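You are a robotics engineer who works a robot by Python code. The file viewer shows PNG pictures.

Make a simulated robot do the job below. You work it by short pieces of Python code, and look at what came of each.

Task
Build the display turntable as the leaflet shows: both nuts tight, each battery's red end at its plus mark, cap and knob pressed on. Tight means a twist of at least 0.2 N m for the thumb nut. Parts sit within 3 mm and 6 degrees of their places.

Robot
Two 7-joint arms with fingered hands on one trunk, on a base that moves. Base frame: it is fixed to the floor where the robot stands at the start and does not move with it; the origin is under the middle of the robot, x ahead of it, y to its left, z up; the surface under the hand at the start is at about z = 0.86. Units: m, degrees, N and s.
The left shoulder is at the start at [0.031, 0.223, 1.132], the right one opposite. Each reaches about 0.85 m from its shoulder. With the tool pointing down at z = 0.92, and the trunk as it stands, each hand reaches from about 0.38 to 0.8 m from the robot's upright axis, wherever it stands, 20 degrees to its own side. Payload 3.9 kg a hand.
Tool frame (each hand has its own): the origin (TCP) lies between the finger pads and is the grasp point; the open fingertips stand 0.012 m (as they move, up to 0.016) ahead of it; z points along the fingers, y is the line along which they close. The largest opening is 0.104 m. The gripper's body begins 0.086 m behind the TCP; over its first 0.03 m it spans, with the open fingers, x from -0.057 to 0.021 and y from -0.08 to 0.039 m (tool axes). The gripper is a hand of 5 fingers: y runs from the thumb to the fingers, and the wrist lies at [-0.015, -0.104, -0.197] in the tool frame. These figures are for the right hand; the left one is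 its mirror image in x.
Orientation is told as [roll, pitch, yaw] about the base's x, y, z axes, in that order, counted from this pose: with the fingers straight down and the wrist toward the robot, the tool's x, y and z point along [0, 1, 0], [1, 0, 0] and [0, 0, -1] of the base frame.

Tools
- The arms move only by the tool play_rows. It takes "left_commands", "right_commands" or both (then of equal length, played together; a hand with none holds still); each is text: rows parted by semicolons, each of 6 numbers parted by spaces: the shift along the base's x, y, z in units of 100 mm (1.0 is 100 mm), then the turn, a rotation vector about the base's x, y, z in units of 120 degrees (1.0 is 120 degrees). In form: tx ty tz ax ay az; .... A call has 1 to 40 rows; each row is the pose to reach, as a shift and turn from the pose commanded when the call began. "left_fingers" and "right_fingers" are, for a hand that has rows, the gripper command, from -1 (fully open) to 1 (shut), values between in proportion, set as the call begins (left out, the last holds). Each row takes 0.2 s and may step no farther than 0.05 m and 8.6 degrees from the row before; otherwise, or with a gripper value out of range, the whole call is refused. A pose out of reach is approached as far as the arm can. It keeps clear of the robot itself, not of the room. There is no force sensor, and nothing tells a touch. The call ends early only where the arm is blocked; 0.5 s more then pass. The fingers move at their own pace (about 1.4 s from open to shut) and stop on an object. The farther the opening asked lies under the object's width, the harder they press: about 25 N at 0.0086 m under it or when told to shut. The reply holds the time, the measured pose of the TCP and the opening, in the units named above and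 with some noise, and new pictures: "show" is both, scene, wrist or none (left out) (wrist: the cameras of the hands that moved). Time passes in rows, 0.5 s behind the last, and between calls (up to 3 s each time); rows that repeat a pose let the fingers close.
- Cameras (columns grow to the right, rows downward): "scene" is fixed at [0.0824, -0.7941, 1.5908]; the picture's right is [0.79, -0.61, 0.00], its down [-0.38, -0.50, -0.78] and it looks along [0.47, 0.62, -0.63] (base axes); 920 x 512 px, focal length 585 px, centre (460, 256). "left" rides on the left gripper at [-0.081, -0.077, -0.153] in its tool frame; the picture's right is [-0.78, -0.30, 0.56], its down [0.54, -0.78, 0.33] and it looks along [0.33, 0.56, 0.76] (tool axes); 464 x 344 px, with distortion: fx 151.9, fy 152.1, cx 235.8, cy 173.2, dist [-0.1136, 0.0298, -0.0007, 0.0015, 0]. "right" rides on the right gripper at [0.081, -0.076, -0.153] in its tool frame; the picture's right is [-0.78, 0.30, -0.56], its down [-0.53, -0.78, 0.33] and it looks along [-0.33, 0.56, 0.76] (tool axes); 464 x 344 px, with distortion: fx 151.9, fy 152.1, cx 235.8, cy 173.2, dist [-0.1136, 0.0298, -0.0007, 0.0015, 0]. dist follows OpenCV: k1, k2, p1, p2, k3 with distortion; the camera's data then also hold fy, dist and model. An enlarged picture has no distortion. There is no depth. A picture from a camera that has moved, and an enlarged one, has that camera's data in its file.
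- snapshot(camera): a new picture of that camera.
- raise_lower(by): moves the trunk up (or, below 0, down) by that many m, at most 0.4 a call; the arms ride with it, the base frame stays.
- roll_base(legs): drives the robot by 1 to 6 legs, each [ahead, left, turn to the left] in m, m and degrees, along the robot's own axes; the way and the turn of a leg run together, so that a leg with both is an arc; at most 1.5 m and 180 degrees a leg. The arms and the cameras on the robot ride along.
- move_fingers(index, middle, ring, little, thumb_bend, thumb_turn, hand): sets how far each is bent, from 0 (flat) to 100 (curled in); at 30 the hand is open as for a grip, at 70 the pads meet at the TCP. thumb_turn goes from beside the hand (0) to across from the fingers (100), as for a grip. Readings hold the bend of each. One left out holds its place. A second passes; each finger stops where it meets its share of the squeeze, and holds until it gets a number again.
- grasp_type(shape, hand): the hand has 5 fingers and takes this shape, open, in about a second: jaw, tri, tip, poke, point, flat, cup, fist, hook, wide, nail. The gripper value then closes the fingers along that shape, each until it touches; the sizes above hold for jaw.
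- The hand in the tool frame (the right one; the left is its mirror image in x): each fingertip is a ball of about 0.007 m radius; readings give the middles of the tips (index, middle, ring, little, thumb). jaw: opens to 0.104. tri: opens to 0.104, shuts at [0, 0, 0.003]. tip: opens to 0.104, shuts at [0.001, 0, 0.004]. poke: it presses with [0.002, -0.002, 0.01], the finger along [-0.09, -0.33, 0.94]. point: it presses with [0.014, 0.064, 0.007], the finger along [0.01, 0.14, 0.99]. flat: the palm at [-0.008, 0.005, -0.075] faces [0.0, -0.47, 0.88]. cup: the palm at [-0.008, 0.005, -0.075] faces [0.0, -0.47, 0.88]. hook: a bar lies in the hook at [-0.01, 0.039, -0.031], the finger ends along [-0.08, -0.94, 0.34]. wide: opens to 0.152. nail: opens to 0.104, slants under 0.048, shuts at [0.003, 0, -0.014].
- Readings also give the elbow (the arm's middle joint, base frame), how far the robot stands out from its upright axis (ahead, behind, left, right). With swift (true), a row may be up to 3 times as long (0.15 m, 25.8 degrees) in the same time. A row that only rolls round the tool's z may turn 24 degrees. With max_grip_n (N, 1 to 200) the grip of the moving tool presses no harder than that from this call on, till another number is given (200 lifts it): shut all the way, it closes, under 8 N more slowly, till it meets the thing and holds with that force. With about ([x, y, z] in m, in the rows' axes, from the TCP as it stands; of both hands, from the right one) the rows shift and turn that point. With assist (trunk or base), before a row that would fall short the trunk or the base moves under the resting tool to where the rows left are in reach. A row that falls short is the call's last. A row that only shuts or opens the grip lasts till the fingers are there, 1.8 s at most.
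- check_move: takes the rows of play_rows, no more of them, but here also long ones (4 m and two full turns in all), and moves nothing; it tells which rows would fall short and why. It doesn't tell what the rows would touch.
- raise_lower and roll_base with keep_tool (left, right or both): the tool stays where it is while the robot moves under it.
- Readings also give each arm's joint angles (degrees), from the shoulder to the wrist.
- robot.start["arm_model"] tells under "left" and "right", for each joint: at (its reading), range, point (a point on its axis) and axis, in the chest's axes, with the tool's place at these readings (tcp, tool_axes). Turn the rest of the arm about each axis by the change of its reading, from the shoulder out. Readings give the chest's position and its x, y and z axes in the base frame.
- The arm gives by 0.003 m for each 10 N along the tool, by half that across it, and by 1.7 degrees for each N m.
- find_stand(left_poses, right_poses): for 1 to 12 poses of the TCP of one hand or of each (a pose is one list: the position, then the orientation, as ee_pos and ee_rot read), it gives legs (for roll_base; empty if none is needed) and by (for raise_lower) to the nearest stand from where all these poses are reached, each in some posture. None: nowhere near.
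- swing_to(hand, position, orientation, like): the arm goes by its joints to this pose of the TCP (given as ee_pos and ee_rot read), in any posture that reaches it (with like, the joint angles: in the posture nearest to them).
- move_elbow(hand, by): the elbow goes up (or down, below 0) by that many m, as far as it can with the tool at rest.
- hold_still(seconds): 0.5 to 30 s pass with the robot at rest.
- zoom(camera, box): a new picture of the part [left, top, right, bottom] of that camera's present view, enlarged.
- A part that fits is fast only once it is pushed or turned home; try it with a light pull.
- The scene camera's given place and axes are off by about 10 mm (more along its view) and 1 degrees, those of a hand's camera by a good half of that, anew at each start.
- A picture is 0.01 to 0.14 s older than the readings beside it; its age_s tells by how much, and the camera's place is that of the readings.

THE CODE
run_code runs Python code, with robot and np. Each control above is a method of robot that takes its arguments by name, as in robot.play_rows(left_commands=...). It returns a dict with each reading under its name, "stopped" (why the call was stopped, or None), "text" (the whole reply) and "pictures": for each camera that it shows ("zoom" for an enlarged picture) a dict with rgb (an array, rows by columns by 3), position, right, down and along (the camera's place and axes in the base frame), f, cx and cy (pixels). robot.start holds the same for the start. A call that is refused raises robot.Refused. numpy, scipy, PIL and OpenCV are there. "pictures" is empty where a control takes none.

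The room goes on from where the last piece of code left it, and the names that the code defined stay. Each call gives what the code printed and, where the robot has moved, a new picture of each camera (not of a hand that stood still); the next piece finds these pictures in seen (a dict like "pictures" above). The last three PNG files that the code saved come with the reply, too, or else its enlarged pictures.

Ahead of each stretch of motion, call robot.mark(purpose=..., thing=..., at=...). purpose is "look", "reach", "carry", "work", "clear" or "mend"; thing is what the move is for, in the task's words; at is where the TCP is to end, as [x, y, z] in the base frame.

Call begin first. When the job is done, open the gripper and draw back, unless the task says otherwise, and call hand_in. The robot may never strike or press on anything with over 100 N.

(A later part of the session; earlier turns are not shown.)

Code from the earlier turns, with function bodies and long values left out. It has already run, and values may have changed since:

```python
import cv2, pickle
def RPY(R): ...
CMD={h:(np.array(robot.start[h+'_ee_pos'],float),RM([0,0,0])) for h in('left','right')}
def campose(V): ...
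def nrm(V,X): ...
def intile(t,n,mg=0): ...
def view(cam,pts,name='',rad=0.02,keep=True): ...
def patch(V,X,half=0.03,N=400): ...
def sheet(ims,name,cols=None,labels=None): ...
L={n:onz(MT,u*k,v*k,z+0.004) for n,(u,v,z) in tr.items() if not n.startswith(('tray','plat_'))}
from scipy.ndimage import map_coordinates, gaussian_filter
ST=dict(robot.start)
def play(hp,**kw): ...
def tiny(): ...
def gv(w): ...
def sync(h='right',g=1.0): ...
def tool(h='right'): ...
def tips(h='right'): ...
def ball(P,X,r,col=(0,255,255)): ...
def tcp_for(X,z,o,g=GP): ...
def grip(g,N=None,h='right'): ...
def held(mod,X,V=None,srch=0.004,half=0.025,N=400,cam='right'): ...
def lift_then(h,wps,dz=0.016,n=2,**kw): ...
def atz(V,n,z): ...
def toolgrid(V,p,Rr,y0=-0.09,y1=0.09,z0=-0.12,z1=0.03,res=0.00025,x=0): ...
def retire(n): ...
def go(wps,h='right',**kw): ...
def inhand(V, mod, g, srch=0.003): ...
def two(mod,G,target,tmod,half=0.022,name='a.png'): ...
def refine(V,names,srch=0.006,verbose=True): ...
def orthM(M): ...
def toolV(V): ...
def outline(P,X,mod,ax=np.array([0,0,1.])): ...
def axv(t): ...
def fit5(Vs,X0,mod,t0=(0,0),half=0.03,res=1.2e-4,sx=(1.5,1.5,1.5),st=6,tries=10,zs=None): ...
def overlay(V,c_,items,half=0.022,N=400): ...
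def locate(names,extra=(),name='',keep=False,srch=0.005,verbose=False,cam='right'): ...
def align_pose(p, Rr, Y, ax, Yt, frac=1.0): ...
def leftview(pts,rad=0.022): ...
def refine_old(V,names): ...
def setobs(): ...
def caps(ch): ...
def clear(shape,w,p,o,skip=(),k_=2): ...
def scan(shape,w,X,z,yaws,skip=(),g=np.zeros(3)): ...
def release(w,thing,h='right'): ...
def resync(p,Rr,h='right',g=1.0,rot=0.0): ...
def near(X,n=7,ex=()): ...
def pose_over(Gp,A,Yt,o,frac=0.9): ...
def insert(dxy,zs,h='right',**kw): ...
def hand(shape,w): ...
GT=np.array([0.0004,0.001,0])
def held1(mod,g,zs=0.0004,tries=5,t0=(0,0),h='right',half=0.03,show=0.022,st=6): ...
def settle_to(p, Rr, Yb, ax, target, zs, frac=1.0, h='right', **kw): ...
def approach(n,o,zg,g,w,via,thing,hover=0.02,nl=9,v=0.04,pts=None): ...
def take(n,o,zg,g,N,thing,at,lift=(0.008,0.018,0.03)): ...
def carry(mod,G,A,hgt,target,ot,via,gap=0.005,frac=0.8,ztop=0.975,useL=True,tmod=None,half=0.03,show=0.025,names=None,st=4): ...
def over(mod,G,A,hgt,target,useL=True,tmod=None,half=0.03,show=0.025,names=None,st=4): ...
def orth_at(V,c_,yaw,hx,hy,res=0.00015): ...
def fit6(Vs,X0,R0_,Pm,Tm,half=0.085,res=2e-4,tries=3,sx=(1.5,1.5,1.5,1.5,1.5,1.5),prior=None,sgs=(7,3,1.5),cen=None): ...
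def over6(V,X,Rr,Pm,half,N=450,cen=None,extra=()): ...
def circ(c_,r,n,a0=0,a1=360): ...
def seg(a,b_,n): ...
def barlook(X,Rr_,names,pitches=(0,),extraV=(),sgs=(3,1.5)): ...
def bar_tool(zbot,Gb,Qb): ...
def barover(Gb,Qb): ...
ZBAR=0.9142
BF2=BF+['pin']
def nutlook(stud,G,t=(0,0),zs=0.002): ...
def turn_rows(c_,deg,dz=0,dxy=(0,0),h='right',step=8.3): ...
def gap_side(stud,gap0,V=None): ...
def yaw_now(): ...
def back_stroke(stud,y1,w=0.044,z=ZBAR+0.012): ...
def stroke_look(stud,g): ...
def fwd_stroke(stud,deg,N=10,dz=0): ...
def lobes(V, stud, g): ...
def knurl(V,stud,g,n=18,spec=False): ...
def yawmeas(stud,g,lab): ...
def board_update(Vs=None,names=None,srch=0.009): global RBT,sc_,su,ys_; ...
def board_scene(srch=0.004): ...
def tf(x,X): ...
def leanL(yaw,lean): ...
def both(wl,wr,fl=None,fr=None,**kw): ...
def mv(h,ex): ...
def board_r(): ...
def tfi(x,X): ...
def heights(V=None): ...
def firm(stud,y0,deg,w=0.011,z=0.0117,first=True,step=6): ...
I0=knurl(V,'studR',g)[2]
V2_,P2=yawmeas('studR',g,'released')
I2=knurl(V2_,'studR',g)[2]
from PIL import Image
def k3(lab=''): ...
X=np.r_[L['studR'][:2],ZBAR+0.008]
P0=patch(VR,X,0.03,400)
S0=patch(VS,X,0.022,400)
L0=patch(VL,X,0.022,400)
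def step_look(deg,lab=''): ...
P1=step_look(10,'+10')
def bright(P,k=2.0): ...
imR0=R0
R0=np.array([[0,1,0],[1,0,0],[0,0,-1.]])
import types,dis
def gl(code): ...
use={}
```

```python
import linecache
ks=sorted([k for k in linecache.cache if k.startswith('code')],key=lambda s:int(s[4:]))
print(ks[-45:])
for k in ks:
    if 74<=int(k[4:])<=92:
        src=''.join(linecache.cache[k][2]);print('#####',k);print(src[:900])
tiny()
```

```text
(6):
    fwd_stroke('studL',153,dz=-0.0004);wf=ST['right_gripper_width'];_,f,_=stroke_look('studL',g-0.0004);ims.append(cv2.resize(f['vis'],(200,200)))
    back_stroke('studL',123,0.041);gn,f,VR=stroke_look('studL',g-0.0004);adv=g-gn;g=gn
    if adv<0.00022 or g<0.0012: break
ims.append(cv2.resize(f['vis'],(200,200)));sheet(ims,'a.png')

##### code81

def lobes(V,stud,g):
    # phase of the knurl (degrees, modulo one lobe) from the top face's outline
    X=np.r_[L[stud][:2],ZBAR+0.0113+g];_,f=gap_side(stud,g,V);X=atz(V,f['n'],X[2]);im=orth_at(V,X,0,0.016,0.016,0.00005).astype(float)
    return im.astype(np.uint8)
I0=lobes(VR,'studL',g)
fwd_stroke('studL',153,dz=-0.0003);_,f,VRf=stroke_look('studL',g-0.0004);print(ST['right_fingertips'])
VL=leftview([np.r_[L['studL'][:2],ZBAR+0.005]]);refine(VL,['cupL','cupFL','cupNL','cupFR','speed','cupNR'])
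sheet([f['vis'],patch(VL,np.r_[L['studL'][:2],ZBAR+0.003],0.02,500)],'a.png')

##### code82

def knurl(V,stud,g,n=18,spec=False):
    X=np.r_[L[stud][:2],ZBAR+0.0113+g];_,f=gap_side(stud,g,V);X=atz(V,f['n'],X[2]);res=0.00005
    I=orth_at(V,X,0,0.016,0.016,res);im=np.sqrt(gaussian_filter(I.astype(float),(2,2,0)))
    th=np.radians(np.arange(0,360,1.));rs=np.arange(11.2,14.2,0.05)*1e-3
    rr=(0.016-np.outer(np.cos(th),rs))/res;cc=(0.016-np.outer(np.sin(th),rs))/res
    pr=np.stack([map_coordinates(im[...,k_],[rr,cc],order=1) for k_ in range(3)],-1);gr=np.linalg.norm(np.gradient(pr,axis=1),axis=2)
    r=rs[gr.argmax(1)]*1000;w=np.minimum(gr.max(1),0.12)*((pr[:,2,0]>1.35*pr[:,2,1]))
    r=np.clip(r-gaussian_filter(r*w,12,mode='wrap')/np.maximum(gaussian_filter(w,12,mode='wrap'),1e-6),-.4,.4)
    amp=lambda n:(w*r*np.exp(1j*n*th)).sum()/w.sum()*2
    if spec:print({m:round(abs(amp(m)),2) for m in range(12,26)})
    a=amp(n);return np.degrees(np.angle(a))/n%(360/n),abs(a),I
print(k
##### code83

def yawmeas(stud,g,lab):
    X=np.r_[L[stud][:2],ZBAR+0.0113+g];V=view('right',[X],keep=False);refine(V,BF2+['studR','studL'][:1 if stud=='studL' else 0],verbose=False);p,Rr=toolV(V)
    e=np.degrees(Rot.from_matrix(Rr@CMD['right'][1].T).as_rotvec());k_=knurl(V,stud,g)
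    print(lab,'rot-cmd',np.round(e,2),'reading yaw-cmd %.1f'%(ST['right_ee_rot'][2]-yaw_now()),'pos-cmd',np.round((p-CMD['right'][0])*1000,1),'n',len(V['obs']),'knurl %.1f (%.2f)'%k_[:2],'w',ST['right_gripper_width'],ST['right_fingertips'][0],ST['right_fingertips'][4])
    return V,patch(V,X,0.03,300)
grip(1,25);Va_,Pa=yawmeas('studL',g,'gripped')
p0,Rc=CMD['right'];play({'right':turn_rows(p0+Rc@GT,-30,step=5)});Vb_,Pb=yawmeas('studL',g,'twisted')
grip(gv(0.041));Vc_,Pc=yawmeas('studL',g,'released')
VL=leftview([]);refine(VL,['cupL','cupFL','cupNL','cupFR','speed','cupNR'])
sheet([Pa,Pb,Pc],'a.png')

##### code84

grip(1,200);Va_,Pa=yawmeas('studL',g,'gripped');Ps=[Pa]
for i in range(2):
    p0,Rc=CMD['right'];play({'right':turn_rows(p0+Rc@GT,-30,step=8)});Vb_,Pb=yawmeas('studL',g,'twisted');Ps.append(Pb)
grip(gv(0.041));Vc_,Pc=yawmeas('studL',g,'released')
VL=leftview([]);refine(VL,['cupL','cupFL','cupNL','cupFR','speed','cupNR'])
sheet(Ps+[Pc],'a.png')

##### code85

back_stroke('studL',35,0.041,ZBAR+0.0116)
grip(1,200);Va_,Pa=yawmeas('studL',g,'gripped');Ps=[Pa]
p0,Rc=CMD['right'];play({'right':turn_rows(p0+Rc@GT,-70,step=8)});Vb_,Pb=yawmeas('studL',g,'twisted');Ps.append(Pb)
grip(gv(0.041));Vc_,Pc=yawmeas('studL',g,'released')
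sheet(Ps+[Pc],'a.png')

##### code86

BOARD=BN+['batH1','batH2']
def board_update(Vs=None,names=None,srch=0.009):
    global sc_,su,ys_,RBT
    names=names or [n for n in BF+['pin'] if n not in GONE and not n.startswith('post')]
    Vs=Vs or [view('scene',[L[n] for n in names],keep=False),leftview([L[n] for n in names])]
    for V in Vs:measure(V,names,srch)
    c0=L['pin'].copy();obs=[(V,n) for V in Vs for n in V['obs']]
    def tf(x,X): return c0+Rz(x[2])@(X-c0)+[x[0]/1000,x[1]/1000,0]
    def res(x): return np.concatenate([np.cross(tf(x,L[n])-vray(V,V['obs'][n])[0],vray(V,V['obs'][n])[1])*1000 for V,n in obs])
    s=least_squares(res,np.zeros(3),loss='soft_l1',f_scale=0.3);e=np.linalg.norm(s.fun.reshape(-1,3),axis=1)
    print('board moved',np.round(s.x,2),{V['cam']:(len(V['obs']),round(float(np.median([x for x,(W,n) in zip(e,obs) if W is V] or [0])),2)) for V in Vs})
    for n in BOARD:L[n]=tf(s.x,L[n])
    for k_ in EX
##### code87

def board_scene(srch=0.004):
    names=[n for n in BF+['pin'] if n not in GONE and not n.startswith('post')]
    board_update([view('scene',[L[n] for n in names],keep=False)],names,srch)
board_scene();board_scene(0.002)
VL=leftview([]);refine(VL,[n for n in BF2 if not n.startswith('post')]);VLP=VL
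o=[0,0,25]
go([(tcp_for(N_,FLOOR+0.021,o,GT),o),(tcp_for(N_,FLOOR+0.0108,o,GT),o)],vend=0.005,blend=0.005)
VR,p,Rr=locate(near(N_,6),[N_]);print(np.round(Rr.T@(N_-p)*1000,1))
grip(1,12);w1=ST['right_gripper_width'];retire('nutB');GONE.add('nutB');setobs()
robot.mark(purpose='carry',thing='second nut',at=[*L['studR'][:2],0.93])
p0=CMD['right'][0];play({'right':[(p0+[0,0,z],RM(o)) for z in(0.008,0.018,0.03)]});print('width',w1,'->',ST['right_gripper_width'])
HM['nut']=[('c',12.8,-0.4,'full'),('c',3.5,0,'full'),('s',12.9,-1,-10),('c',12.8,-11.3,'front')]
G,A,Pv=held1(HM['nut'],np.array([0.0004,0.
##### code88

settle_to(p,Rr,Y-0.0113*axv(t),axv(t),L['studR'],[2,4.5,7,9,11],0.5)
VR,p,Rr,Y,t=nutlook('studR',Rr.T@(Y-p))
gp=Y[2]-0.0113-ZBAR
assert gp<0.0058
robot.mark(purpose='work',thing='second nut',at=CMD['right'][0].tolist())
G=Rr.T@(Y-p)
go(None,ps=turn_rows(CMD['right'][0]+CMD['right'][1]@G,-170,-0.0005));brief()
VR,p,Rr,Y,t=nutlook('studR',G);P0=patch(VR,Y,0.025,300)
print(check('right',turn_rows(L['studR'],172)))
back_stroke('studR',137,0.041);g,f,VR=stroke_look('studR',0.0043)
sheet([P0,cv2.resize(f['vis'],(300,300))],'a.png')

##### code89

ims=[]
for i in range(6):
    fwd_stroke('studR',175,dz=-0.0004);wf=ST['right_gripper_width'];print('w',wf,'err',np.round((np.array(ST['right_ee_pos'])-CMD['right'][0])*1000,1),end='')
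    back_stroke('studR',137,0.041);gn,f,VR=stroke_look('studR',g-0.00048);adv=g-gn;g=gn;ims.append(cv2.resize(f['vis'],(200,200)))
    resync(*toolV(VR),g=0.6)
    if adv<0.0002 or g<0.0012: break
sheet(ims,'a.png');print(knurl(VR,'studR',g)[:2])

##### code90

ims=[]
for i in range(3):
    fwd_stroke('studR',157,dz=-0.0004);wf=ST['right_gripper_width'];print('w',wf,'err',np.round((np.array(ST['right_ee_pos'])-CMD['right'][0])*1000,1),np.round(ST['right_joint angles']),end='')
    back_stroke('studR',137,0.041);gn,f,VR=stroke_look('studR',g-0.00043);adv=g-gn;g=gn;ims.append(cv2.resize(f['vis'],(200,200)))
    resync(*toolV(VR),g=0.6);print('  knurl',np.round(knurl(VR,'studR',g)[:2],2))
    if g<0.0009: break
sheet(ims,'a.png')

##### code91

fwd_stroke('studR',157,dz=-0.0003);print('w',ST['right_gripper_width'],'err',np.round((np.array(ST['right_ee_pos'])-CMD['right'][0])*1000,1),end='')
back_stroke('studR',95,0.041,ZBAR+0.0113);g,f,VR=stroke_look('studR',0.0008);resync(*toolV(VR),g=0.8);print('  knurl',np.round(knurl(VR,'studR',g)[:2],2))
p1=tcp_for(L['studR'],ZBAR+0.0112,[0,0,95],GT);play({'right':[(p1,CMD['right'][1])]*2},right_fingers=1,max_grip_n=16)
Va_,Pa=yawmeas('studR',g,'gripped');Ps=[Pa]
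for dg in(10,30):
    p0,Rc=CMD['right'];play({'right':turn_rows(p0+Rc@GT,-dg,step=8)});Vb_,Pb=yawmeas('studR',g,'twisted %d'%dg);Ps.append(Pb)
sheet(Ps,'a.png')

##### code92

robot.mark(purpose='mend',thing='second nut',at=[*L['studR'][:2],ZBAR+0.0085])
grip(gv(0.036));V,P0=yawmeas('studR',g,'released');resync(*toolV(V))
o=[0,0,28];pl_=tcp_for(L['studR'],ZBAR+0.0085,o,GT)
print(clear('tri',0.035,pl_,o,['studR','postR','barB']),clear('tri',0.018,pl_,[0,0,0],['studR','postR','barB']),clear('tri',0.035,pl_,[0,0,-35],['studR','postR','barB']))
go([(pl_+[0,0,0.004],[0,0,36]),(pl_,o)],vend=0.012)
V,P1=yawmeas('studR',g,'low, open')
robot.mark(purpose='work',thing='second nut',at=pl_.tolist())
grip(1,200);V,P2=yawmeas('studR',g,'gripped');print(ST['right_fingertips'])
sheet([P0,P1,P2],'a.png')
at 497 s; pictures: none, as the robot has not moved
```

```python
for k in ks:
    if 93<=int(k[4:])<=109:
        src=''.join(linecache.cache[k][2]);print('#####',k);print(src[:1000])
tiny()
```

```text
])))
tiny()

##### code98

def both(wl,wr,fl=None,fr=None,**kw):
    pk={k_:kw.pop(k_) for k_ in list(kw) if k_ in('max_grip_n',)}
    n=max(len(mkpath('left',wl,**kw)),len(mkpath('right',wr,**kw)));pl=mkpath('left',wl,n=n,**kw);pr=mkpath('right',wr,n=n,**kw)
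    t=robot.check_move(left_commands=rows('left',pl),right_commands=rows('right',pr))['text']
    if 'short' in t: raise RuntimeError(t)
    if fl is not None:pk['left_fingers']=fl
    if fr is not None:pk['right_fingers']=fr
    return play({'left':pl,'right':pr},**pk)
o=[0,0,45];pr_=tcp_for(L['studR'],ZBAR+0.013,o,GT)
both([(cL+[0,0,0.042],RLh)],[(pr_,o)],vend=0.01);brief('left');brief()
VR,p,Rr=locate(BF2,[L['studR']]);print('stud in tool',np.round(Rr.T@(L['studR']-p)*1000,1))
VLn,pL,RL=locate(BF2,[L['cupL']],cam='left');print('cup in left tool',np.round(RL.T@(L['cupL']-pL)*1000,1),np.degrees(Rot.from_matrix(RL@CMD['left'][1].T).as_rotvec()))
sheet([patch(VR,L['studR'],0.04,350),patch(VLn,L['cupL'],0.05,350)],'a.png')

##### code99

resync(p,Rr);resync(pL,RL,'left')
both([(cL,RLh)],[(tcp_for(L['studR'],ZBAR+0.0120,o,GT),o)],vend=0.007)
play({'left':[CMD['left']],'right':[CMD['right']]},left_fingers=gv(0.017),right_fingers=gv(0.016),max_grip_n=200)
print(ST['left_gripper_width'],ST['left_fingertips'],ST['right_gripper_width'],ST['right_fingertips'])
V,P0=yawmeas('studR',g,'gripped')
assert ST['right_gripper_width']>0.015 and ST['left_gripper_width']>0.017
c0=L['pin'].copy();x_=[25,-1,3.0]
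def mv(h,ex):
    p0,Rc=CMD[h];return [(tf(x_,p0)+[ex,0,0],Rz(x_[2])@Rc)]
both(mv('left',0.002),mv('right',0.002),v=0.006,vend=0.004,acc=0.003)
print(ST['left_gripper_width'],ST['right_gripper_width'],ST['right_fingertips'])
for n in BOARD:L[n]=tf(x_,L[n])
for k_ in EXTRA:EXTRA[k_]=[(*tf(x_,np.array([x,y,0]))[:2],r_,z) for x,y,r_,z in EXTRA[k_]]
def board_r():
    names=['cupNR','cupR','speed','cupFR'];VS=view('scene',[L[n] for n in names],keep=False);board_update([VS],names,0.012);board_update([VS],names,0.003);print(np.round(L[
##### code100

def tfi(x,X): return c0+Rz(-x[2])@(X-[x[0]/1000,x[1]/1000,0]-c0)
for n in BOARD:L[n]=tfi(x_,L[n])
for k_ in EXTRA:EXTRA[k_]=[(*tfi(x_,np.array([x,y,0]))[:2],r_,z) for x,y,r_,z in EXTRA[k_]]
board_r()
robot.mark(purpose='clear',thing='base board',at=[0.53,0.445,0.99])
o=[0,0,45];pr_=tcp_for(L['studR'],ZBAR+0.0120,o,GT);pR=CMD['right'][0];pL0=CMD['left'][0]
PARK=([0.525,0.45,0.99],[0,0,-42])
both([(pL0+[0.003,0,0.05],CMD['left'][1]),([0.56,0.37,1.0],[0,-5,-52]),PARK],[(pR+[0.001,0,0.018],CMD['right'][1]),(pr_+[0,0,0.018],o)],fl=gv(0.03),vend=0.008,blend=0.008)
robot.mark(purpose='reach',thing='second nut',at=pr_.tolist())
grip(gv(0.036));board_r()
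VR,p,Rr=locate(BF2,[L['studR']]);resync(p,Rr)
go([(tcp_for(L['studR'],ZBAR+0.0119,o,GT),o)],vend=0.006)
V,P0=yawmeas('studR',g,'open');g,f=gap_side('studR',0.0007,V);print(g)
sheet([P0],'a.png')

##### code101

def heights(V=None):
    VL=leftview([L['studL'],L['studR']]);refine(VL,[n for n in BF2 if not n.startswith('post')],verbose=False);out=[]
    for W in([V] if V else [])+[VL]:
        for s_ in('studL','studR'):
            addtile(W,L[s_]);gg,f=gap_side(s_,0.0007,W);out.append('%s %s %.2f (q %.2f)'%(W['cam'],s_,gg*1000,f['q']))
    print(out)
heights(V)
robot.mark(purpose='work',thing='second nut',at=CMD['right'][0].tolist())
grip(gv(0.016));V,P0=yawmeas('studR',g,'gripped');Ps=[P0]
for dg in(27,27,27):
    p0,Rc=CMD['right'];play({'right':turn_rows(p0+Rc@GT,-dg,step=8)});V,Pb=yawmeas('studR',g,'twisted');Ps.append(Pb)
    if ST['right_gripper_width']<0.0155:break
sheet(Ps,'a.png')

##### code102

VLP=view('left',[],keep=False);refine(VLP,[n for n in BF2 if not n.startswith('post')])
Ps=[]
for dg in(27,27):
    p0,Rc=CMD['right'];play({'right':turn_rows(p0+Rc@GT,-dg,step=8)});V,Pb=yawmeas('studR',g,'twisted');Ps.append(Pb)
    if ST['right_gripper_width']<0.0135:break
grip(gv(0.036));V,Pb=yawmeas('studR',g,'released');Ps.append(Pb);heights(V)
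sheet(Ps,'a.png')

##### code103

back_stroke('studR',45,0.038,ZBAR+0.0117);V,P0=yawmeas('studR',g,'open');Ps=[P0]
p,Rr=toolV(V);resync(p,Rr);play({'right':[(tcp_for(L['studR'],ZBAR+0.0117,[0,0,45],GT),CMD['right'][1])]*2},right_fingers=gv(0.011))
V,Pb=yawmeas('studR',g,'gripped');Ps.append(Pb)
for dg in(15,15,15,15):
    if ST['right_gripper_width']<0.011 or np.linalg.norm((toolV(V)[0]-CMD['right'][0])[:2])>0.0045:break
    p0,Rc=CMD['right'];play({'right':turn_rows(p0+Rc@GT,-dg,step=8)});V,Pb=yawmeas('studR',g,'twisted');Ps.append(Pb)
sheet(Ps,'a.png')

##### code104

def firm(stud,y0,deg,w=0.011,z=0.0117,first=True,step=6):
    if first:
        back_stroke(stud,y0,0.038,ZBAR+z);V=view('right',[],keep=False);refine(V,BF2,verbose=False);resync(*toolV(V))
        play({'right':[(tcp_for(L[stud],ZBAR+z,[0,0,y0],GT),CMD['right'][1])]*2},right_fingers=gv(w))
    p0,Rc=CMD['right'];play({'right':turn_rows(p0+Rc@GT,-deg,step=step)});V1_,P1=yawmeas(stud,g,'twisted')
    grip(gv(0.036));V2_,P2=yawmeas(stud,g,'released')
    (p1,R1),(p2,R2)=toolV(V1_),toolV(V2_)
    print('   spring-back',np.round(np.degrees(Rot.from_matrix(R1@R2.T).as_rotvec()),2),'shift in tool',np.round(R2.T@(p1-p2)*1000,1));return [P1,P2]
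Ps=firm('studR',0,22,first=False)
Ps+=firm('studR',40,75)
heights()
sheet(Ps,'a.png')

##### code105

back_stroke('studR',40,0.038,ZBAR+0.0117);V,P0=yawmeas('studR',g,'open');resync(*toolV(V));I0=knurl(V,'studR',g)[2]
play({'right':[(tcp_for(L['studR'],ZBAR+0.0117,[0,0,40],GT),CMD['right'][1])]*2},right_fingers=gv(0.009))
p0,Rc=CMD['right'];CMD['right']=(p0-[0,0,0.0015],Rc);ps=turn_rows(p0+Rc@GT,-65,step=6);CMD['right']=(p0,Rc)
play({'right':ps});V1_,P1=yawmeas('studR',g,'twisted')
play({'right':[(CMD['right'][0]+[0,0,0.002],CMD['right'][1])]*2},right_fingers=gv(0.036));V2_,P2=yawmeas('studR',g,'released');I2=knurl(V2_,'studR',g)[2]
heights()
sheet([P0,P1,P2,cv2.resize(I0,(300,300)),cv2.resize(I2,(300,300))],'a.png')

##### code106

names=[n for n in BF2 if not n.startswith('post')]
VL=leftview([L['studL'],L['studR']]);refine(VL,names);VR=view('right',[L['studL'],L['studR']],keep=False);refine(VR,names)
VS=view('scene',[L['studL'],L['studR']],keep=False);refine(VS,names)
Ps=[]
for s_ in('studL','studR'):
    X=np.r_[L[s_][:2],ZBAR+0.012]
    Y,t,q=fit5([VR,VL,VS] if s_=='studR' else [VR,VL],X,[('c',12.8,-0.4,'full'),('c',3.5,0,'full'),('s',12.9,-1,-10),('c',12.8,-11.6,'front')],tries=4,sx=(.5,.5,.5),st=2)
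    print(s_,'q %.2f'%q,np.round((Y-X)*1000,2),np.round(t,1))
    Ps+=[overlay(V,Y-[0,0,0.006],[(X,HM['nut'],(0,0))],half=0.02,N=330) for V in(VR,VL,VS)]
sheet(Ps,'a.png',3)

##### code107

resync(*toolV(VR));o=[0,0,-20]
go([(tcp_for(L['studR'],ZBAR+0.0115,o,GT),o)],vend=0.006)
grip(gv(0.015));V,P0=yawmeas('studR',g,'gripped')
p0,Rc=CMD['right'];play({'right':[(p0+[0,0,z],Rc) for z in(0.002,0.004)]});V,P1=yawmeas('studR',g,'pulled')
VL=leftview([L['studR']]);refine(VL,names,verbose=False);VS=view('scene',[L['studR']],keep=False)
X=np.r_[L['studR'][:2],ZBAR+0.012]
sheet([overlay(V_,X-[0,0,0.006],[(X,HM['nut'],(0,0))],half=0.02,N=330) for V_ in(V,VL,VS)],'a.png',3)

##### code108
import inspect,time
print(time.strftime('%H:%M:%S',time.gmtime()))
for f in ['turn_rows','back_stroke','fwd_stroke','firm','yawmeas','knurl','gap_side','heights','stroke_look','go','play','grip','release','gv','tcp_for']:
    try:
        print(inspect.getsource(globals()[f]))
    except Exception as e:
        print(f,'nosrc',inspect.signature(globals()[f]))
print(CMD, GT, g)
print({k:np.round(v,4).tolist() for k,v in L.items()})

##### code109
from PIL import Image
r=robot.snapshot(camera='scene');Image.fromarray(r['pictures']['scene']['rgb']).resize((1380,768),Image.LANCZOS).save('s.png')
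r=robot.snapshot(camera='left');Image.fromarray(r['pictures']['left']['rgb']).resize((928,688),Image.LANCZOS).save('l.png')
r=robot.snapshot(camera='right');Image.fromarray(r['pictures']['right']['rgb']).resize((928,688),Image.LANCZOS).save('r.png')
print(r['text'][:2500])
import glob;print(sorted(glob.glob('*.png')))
at 497 s; pictures: none, as the robot has not moved
```

```python
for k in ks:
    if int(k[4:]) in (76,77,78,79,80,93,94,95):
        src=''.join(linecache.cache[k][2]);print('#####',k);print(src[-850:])
tiny()
```

```text
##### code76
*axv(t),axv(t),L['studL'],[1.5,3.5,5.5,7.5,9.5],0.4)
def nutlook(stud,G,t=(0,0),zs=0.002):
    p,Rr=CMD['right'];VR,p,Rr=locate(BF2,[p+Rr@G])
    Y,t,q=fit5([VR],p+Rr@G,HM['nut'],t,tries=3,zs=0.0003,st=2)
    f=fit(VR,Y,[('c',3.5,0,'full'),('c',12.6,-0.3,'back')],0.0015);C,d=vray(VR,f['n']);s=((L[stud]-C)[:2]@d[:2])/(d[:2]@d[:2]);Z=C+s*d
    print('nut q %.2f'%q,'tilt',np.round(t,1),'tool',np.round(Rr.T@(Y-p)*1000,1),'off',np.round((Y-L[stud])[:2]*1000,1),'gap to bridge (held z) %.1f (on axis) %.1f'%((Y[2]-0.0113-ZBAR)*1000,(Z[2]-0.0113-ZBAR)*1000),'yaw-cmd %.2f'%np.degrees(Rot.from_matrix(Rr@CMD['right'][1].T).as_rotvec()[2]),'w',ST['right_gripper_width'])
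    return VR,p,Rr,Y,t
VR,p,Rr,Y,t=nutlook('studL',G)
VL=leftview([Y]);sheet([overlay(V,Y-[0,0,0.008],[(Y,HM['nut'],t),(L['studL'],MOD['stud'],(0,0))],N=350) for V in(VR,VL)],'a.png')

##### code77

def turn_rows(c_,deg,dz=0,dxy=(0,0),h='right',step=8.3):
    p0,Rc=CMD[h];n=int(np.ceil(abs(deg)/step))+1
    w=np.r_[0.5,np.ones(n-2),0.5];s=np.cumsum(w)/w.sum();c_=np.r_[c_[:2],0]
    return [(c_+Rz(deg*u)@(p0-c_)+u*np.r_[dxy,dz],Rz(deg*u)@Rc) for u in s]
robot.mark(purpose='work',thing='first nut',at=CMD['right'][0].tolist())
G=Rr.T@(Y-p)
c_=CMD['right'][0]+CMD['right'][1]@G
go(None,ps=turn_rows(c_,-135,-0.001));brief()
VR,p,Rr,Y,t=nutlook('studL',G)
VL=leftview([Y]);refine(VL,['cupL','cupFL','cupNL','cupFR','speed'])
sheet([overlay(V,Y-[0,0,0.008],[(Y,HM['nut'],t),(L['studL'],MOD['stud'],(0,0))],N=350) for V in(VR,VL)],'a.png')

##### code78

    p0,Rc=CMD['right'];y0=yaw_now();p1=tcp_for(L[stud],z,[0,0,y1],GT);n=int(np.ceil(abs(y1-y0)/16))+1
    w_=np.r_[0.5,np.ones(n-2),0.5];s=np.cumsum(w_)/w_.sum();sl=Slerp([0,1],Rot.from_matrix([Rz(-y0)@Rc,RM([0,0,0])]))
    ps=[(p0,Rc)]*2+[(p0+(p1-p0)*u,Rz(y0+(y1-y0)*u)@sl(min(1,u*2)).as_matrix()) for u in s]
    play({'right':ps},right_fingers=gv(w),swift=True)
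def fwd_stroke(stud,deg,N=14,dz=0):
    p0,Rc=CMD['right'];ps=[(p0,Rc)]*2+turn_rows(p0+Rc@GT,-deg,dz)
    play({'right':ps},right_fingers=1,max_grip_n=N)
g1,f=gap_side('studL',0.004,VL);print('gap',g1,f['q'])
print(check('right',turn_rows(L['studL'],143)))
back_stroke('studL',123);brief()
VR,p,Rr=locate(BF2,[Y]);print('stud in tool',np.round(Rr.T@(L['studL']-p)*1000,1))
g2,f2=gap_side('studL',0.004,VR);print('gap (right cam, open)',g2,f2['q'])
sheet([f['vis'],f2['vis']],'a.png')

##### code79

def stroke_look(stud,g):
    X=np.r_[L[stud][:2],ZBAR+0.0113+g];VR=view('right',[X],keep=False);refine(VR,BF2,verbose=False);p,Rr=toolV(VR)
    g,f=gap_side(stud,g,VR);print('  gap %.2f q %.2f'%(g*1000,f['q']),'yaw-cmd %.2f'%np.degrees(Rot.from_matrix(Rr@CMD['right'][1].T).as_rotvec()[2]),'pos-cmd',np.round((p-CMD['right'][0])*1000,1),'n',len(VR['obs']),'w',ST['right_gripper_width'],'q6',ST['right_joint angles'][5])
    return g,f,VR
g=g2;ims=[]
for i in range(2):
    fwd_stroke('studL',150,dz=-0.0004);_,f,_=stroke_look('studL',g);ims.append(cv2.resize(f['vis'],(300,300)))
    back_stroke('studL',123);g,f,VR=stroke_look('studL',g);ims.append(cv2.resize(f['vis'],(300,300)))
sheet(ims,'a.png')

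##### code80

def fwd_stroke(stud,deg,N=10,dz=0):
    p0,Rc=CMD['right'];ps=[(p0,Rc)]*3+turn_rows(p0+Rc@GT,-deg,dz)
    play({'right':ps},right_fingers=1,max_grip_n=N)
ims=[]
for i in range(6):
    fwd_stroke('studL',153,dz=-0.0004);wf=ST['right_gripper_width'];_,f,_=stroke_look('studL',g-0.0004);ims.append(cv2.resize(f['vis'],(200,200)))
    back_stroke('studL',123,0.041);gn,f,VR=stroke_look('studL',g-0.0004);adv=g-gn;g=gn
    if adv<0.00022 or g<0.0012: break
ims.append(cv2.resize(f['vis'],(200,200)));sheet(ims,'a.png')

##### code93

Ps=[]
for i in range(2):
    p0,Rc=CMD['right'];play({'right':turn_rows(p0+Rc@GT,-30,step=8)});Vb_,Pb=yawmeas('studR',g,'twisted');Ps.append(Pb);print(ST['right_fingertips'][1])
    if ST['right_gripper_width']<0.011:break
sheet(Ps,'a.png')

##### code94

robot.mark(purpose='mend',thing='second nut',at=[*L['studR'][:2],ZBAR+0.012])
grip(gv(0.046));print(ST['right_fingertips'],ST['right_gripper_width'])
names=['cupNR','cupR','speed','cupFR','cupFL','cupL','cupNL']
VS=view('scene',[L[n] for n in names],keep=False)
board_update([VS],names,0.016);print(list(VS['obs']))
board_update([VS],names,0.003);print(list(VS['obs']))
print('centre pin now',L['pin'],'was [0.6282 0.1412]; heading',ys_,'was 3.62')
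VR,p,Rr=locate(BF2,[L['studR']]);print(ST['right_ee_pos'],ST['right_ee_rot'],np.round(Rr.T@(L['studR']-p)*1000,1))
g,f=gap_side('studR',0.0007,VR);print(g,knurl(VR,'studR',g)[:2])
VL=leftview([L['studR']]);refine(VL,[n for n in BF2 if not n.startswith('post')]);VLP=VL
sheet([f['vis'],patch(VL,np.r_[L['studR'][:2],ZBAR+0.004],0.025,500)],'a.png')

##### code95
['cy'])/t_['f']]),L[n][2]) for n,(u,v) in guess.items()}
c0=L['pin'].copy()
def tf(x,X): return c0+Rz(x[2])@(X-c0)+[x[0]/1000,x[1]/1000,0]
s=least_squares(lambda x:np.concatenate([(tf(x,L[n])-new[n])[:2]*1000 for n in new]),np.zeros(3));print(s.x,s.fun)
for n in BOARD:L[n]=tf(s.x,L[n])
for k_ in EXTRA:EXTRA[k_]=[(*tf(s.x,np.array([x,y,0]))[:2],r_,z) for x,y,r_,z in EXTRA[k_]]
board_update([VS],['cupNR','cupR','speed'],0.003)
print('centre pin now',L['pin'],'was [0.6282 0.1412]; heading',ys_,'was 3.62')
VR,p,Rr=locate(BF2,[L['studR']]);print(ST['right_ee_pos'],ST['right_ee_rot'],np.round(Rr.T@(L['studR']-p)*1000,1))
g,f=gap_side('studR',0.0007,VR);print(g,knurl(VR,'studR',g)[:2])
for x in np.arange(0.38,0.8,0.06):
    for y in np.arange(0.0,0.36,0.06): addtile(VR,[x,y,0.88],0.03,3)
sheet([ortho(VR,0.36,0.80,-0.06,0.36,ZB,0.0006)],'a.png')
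at 497 s; pictures: none, as the robot has not moved
```

```python
Vg=view('right',[L['studL'],L['studR']],keep=False);refine(Vg,BF2,verbose=False)
def profile(V,stud,hh=None):
    Xn=np.r_[L[stud][:2],ZBAR+0.0113+0.0008];_,f=gap_side(stud,0.0008,V);Xn=atz(V,f['n'],Xn[2]);res=0.00004
    I=orth_at(V,Xn,0,0.016,0.016,res);im=np.sqrt(gaussian_filter(I.astype(float),(1.5,1.5,0)))
    th=np.radians(np.arange(0,360,0.5));rs=np.arange(11.2,14.2,0.025)*1e-3
    rr=(0.016-np.outer(np.cos(th),rs))/res;cc=(0.016-np.outer(np.sin(th),rs))/res
    pr=np.stack([map_coordinates(im[...,k_],[rr,cc],order=1) for k_ in range(3)],-1)
    gr=np.linalg.norm(np.gradient(pr,axis=1),axis=2);r=rs[gr.argmax(1)]*1000
    return I,(pr**2).transpose(1,0,2)[::-1].astype(np.uint8),r,th
I_,pol,r_p,th_p=profile(Vg,'studL')
rr_=np.clip(r_p-gaussian_filter(r_p,24,mode='wrap'),-.4,.4)
sp=np.abs(np.fft.rfft(rr_))/360
print([(i,round(sp[i],3)) for i in np.argsort(-sp)[:14]])
sheet([I_,cv2.resize(pol,(800,800))],'a.png')
```

```text
[(np.int64(18), np.float64(0.212)), (np.int64(23), np.float64(0.062)), (np.int64(11), np.float64(0.057)), (np.int64(33), np.float64(0.055)), (np.int64(14), np.float64(0.053)), (np.int64(9), np.float64(0.051)), (np.int64(25), np.float64(0.05)), (np.int64(16), np.float64(0.049)), (np.int64(17), np.float64(0.047)), (np.int64(12), np.float64(0.047)), (np.int64(7), np.float64(0.045)), (np.int64(27), np.float64(0.044)), (np.int64(35), np.float64(0.041)), (np.int64(21), np.float64(0.034))]
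at 497 s; pictures: a.png
```

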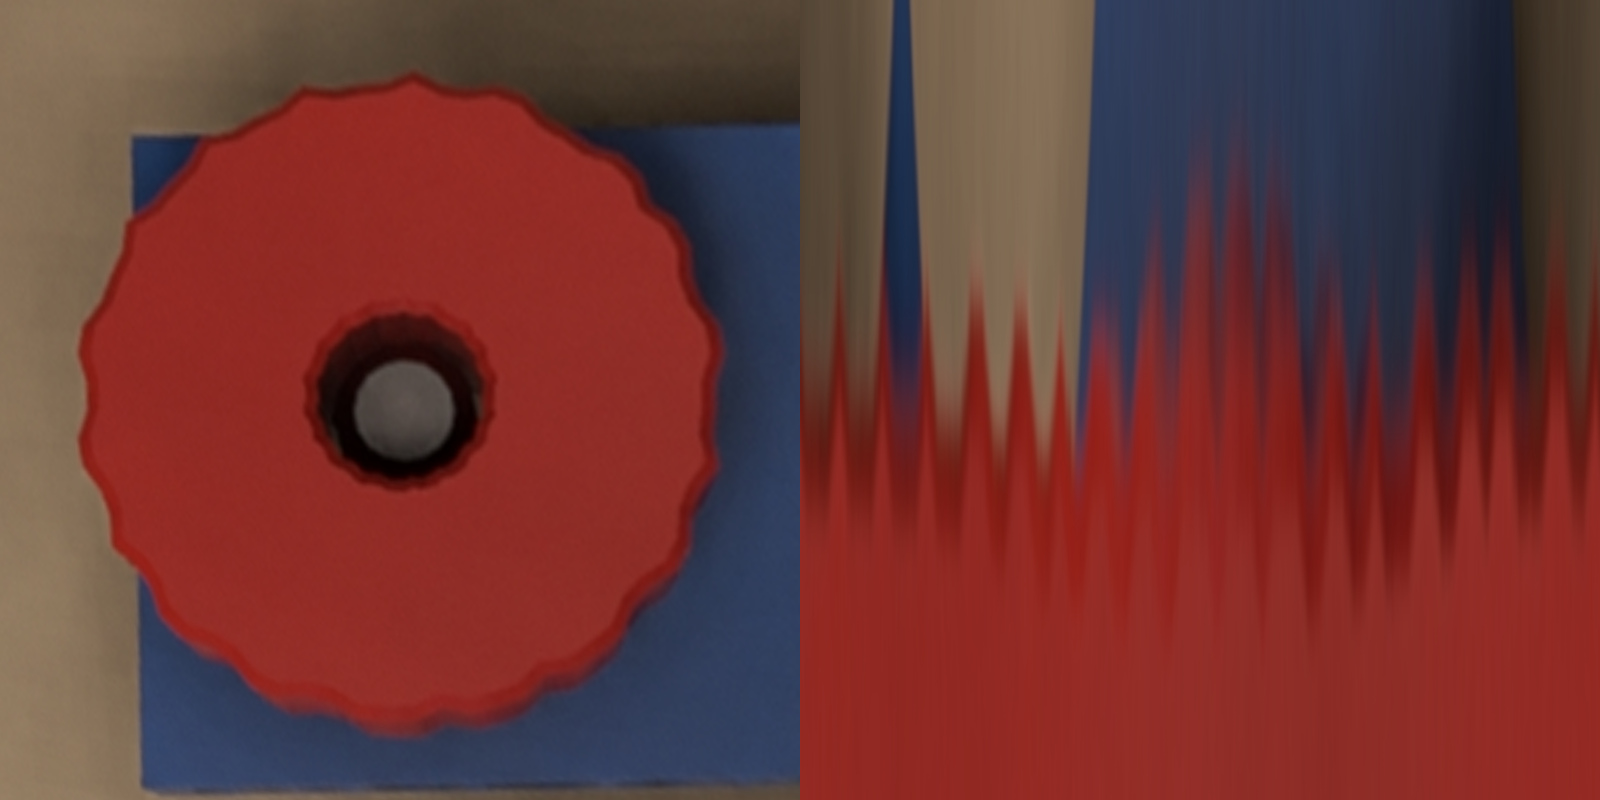

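```python
from scipy.ndimage import gaussian_filter1d as gf1
def polar(I,res,r0=11.0,r1=14.2,sm=1.5):
    im=gaussian_filter(I.astype(float),(sm,sm,0));th=np.radians(np.arange(0,360,0.5));rs=np.arange(r0,r1,0.025)*1e-3
    rr=(0.016-np.outer(np.cos(th),rs))/res;cc=(0.016-np.outer(np.sin(th),rs))/res
    return np.stack([map_coordinates(im[...,k_],[rr,cc],order=1) for k_ in range(3)],-1),rs*1000
def ridge(E,lam=0.02,mx=3):
    # closed smooth path of strongest edge, by dynamic programming over 1.5 turns
    n,m_=E.shape;E2=np.r_[E[-n//4:],E,E[:n//4]];S=E2[0].copy();B=[]
    for e in E2[1:]:
        c=np.stack([np.roll(np.pad(S,mx,constant_values=-1e9),d)[mx:-mx]-lam*d*d for d in range(-mx,mx+1)]);B.append(c.argmax(0)-mx);S=c.max(0)+e
    j=S.argmax();P=[j]
    for b in B[::-1]: j=j-b[j];P.append(j)
    return np.array(P[::-1])[n//4:n//4+n]
def kprof(I,res):
    pr,rs=polar(I,res);q=np.sqrt(pr);gr=np.linalg.norm(np.gradient(q,axis=1),axis=2);gr=gf1(gr,2,axis=1)
    E=gr/(gf1(gr.max(1),10,mode='wrap')[:,None]+0.01);j=ridge(E,0.03);r=rs[j]
    red=(pr[:,4,0]>1.6*pr[:,4,1]).astype(float);red=(gf1(red,6,mode='wrap')>0.97)*1.
    w=red*np.minimum(gr[np.arange(len(j)),j]/0.03,1)
    hp=r-gf1(r*red,16,mode='wrap')/np.maximum(gf1(red,16,mode='wrap'),1e-3)
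    vis=np.clip(pr*1.6,0,255).astype(np.uint8).transpose(1,0,2).copy()
    for a_,b_ in enumerate(j):
        if w[a_]>0.2:vis[b_,a_]=(0,255,255)
    return np.clip(hp,-.45,.45),w,vis[::-1]
T_,wT,visT=kprof(I_,0.00004)
def kabs(I,res,lab='',T=None):
    T,wT_=T or (T_,wT);r,w,vis=kprof(I,res);sc=[]
    for s in range(720):
        t=np.roll(T,s);ww=w*np.roll(wT_,s);sc.append((ww*r*t).sum()/np.sqrt((ww*r*r).sum()*(ww*t*t).sum()))
    sc=np.array(sc);pk=[i for i in np.argsort(-sc) if sc[i]>=sc[i-1] and sc[i]>=sc[(i+1)%720]][:4]
    print(lab,'cover %.0f'%(w.sum()/2),[(float(i/2),round(float(sc[i]),2)) for i in pk]);return vis
def korth(V,stud):
    Xn=np.r_[L[stud][:2],ZBAR+0.0121];_,f=gap_side(stud,0.0008,V);Xn=atz(V,f['n'],Xn[2]);return orth_at(V,Xn,0,0.016,0.016,0.00005)
vs=[visT]
for lab,V in [('L at turned',imR0['V']),('L at +10',P1[0]['V'])]: vs.append(kabs(korth(V,'studL'),0.00005,lab))
for lab,I in [('R 105 before',I0),('R 105 after',I2)]: vs.append(kabs(I,0.00005,lab))
for lab,V in [('R gripped',P0['V']),('R turned',imR0['V']),('R +10',P1[0]['V']),('R +12',P2[0]['V']),('R now',Vg)]: vs.append(kabs(korth(V,'studR'),0.00005,lab))
sheet(vs,'a.png',2)
```

```text
L at turned cover 359 [(300.0, 0.62), (100.0, 0.58), (0.5, 0.58), (141.0, 0.58)]
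L at +10 cover 360 [(0.5, 0.59), (260.5, 0.58), (161.0, 0.57), (300.0, 0.56)]
R 105 before cover 360 [(156.0, 0.68), (96.0, 0.67), (56.0, 0.64), (75.5, 0.62)]
R 105 after cover 357 [(46.0, 0.52), (26.5, 0.52), (66.0, 0.48), (126.5, 0.47)]
R gripped cover 160 [(38.0, 0.8), (138.5, 0.79), (298.0, 0.77), (278.0, 0.75)]
R turned cover 247 [(144.0, 0.55), (84.5, 0.49), (244.0, 0.42), (45.0, 0.41)]
R +10 cover 293 [(99.0, 0.66), (158.5, 0.53), (199.0, 0.5), (278.5, 0.46)]
R +12 cover 283 [(103.0, 0.52), (242.0, 0.46), (302.5, 0.44), (263.0, 0.44)]
R now cover 284 [(104.0, 0.56), (242.5, 0.46), (63.5, 0.43), (263.0, 0.43)]
at 497 s; pictures: a.png
```

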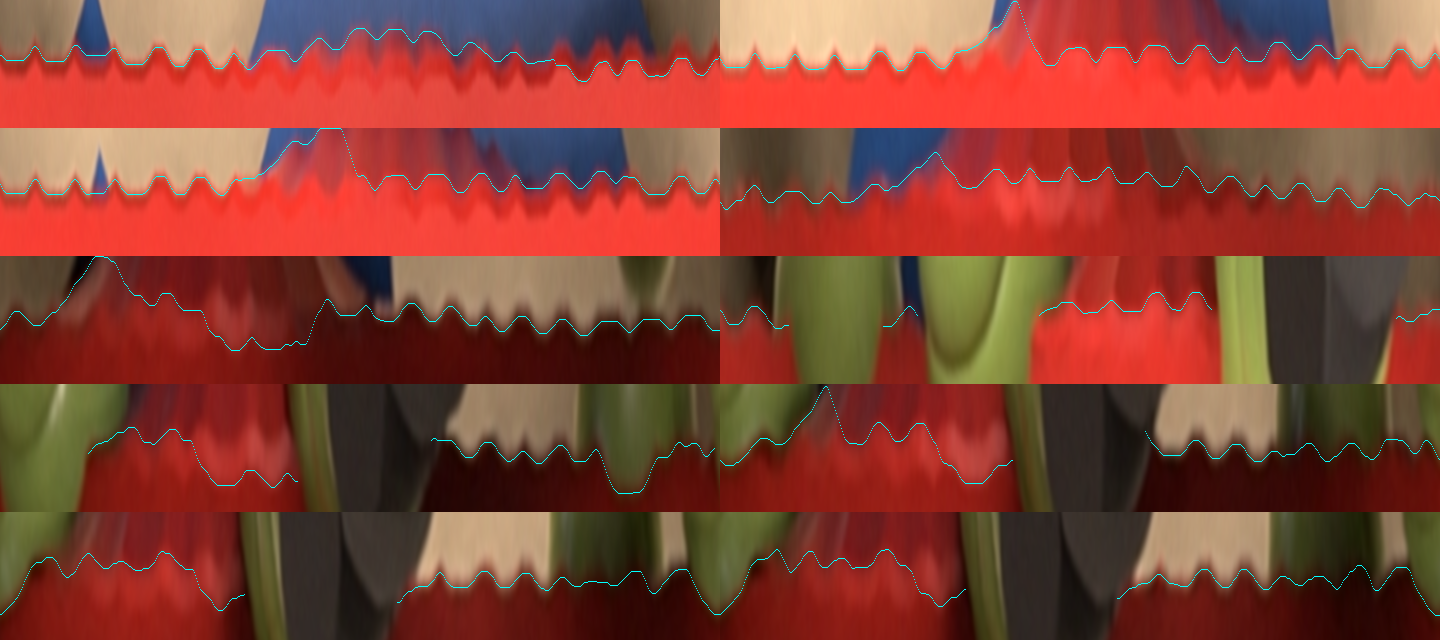

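```python
def sample(V,XYZ):
    C,Rr=campose(V);D=(XYZ-C)@Rr;n=D[...,:2]/D[...,2:];out=np.zeros(XYZ.shape[:2]+(3,),np.uint8);n0=nrm(V,XYZ.reshape(-1,3).mean(0))
    for t in sorted(V['tiles'],key=lambda t:(intile(t,n0)>0,t['kz'],intile(t,n0))):
        m_=intile(t,n)>1
        if m_.any(): out[m_]=cv2.remap(t['rgb'],(t['cx']-.5+t['f']*n[...,0]).astype(np.float32),(t['cy']-.5+t['f']*n[...,1]).astype(np.float32),cv2.INTER_CUBIC)[m_]
    return out
def unwrap(V,stud,a0,a1):
    Xn=np.r_[L[stud][:2],ZBAR+0.0121];_,f=gap_side(stud,0.0008,V);Xn=atz(V,f['n'],Xn[2])
    th=np.radians(np.arange(a0,a1,0.125));zz=np.linspace(0.002,-0.012,120)
    XYZ=np.stack([Xn[0]+0.0127*np.cos(th)[None]+0*zz[:,None],Xn[1]+0.0127*np.sin(th)[None]+0*zz[:,None],Xn[2]+zz[:,None]+0*th[None]],-1)
    im=sample(V,XYZ).astype(float);im=np.clip(im*170/np.percentile(im[...,0],85),0,255).astype(np.uint8)
    for a in range(a0,a1,10): cv2.line(im,(int((a-a0)*8),112),(int((a-a0)*8),120),(255,255,0));cv2.putText(im,str(a),(int((a-a0)*8)+2,118),0,0.35,(255,255,0))
    return im
ims=[unwrap(P['V'],'studR',20,190) for P in(imR0,P1[0],P2[0])]+[unwrap(P['V'],'studR',20,190) for P in(L0,P1[1],P2[1])]+[unwrap(P['V'],'studR',160,330) for P in(S0,P1[2],P2[2])]
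sheet(ims,'a.png',1)
```

```text
at 497 s; pictures: a.png
```

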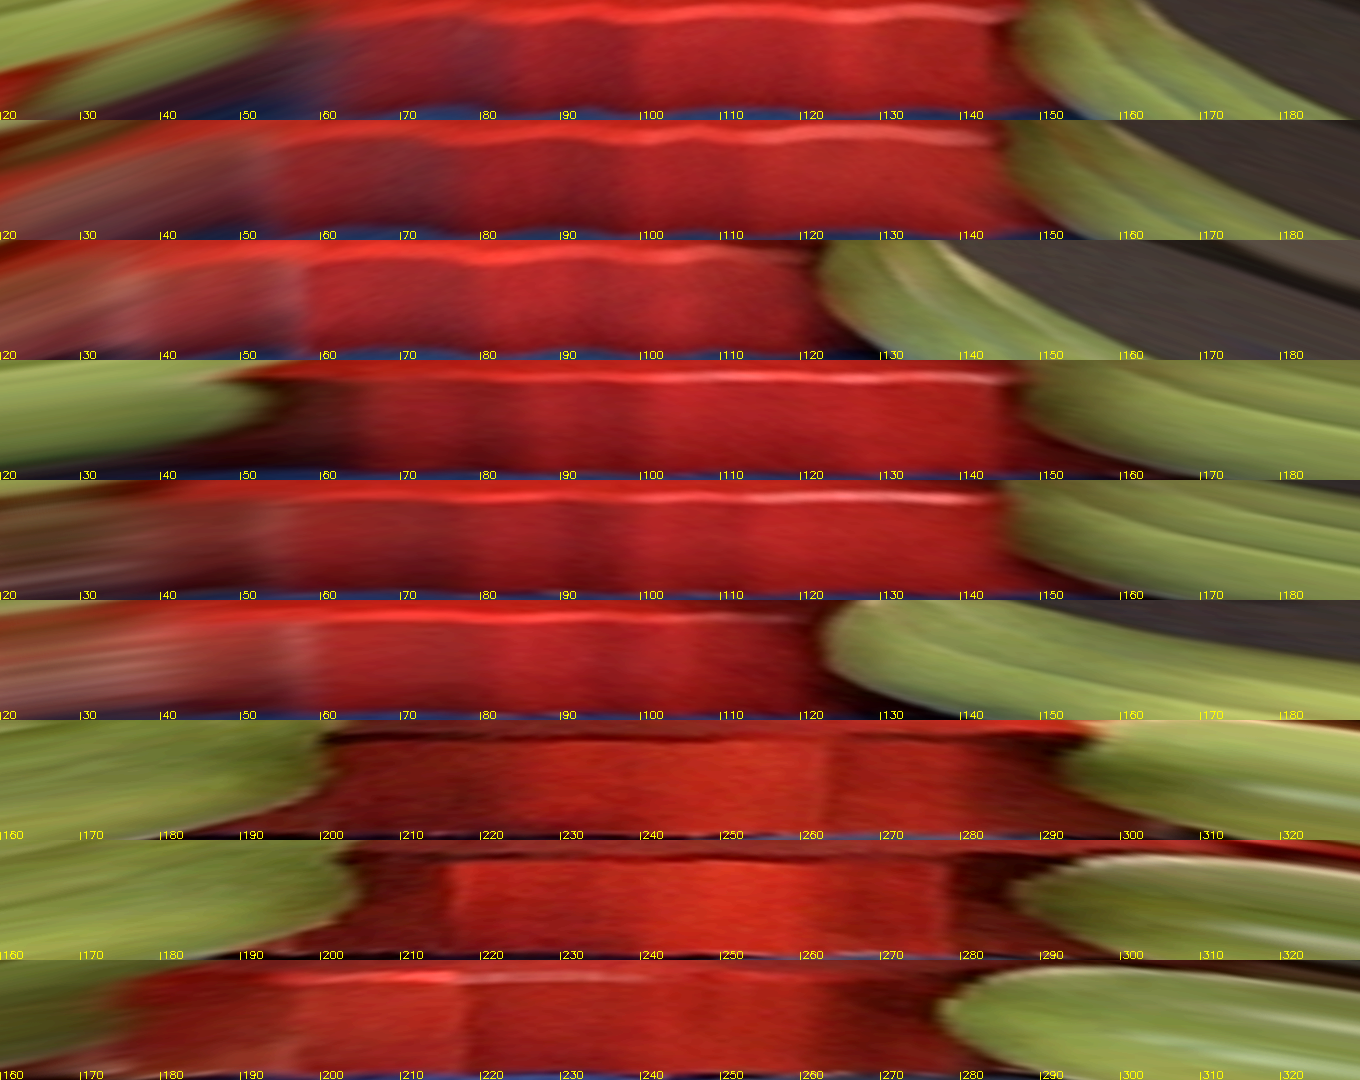

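```python
def sil(I,az,res=0.00005,half=80):
    pr,rs=polar(I,res,11.6,14.2,1.2);th=np.arange(0,360,0.5)
    ch=(pr[...,0]+3)/(pr.sum(2)+9);gr=np.maximum(-np.gradient(gf1(ch,2,axis=1),axis=1),0)
    E=gr/(gf1(gr.max(1),6,mode='wrap')[:,None]+1e-3);j=ridge(E,0.02)
    idx=np.clip(j[:,None]+np.arange(-10,11),0,len(rs)-1);gg=np.take_along_axis(gr,idx,1)**3;r=(gg*rs[idx]).sum(1)/np.maximum(gg.sum(1),1e-15)
    n=np.arange(720);ci=ch[n,np.maximum(j-14,0)];co=ch[n,np.minimum(j+16,len(rs)-1)]
    ok=(np.abs((th-az+180)%360-180)<half)&(ci>0.5)&(co<ci-0.12)&(ch[:,2]>0.5);ok=gf1(ok*1.,3,mode='wrap')>0.9
    hp=r-gf1(r*ok,18,mode='wrap')/np.maximum(gf1(ok*1.,18,mode='wrap'),1e-3)
    return np.clip(hp,-.5,.5)*ok,ok*1.
def azim(V,stud): d=L[stud]-campose(V)[0];return np.degrees(np.arctan2(d[1],d[0])),np.degrees(np.arctan2(np.hypot(*d[:2]),-d[2]))
def plot(curves,name,H=110):
    im=np.full((H*len(curves),1440,3),255,np.uint8)
    for k_,(lab,cs) in enumerate(curves):
        for (r,w),col in zip(cs,[(0,0,0),(255,0,0),(0,140,0),(0,0,255),(200,0,200)]):
            for i in range(719):
                if w[i]>0 and w[i+1]>0:cv2.line(im,(2*i,int(H*(k_+.55)-r[i]*110)),(2*i+2,int(H*(k_+.55)-r[i+1]*110)),col,1,cv2.LINE_AA)
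        cv2.putText(im,lab,(3,H*k_+12),0,0.45,(0,0,200))
    Image.fromarray(im).save(name)
cs=[]
for V in(Vg,imR0['V'],P1[0]['V'],P0['V']):
    az,ze=azim(V,'studL');print(round(az),round(ze));cs.append(sil(korth(V,'studL'),az,half=95 if ze>8 else 125))
TW=sum(w for r,w in cs);TR=sum(r*w for r,w in cs)/np.maximum(TW,1e-6);TW=np.minimum(TW,1);print(TW.mean())
def kmatch(r,w,lab,n=4):
    sc=np.array([(lambda t,ww:(ww*r*t).sum()/np.sqrt((ww*r*r).sum()*(ww*t*t).sum()+1e-9))(np.roll(TR,s),w*np.roll(TW,s)) for s in range(720)])
    pk=[i for i in np.argsort(-sc) if sc[i]>=sc[i-1] and sc[i]>=sc[(i+1)%720]][:n]
    print(lab,'cover %.0f'%(w.sum()/2),[(float(i/2),round(float(sc[i]),2)) for i in pk]);return (lab,[(r,w),(np.roll(TR,pk[0]),np.roll(TW,pk[0]))])
cv=[('L',cs)]
azR=azim(Vg,'studR')[0];print(azR)
for lab,I,yw in [('105 before',I0,40),('105 after',I2,-25)]: cv.append(kmatch(*sil(I,azR+yw+32),lab))
for lab,V in [('gripped',P0['V']),('turned',imR0['V']),('+10',P1[0]['V']),('+12',P2[0]['V']),('now',Vg)]: cv.append(kmatch(*sil(korth(V,'studR'),azim(V,'studR')[0]),lab))
plot(cv,'a.png')
```

```text
14 8
19 23
17 16
72 55
0.7625
-79.25896790466973
105 before cover 156 [(173.0, 0.84), (97.5, 0.7), (193.0, 0.63), (117.0, 0.63)]
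105 after cover 156 [(125.0, 0.84), (145.0, 0.81), (66.5, 0.8), (245.5, 0.77)]
gripped cover 64 [(174.0, 0.93), (154.0, 0.9), (219.5, 0.83), (37.0, 0.8)]
turned cover 117 [(86.5, 0.71), (262.0, 0.62), (143.5, 0.61), (61.0, 0.59)]
+10 cover 156 [(158.0, 0.87), (178.5, 0.8), (36.5, 0.8), (56.0, 0.75)]
+12 cover 156 [(182.0, 0.83), (262.5, 0.75), (162.0, 0.73), (83.5, 0.73)]
now cover 156 [(182.5, 0.86), (162.0, 0.83), (262.5, 0.77), (83.5, 0.73)]
at 497 s; pictures: a.png
```

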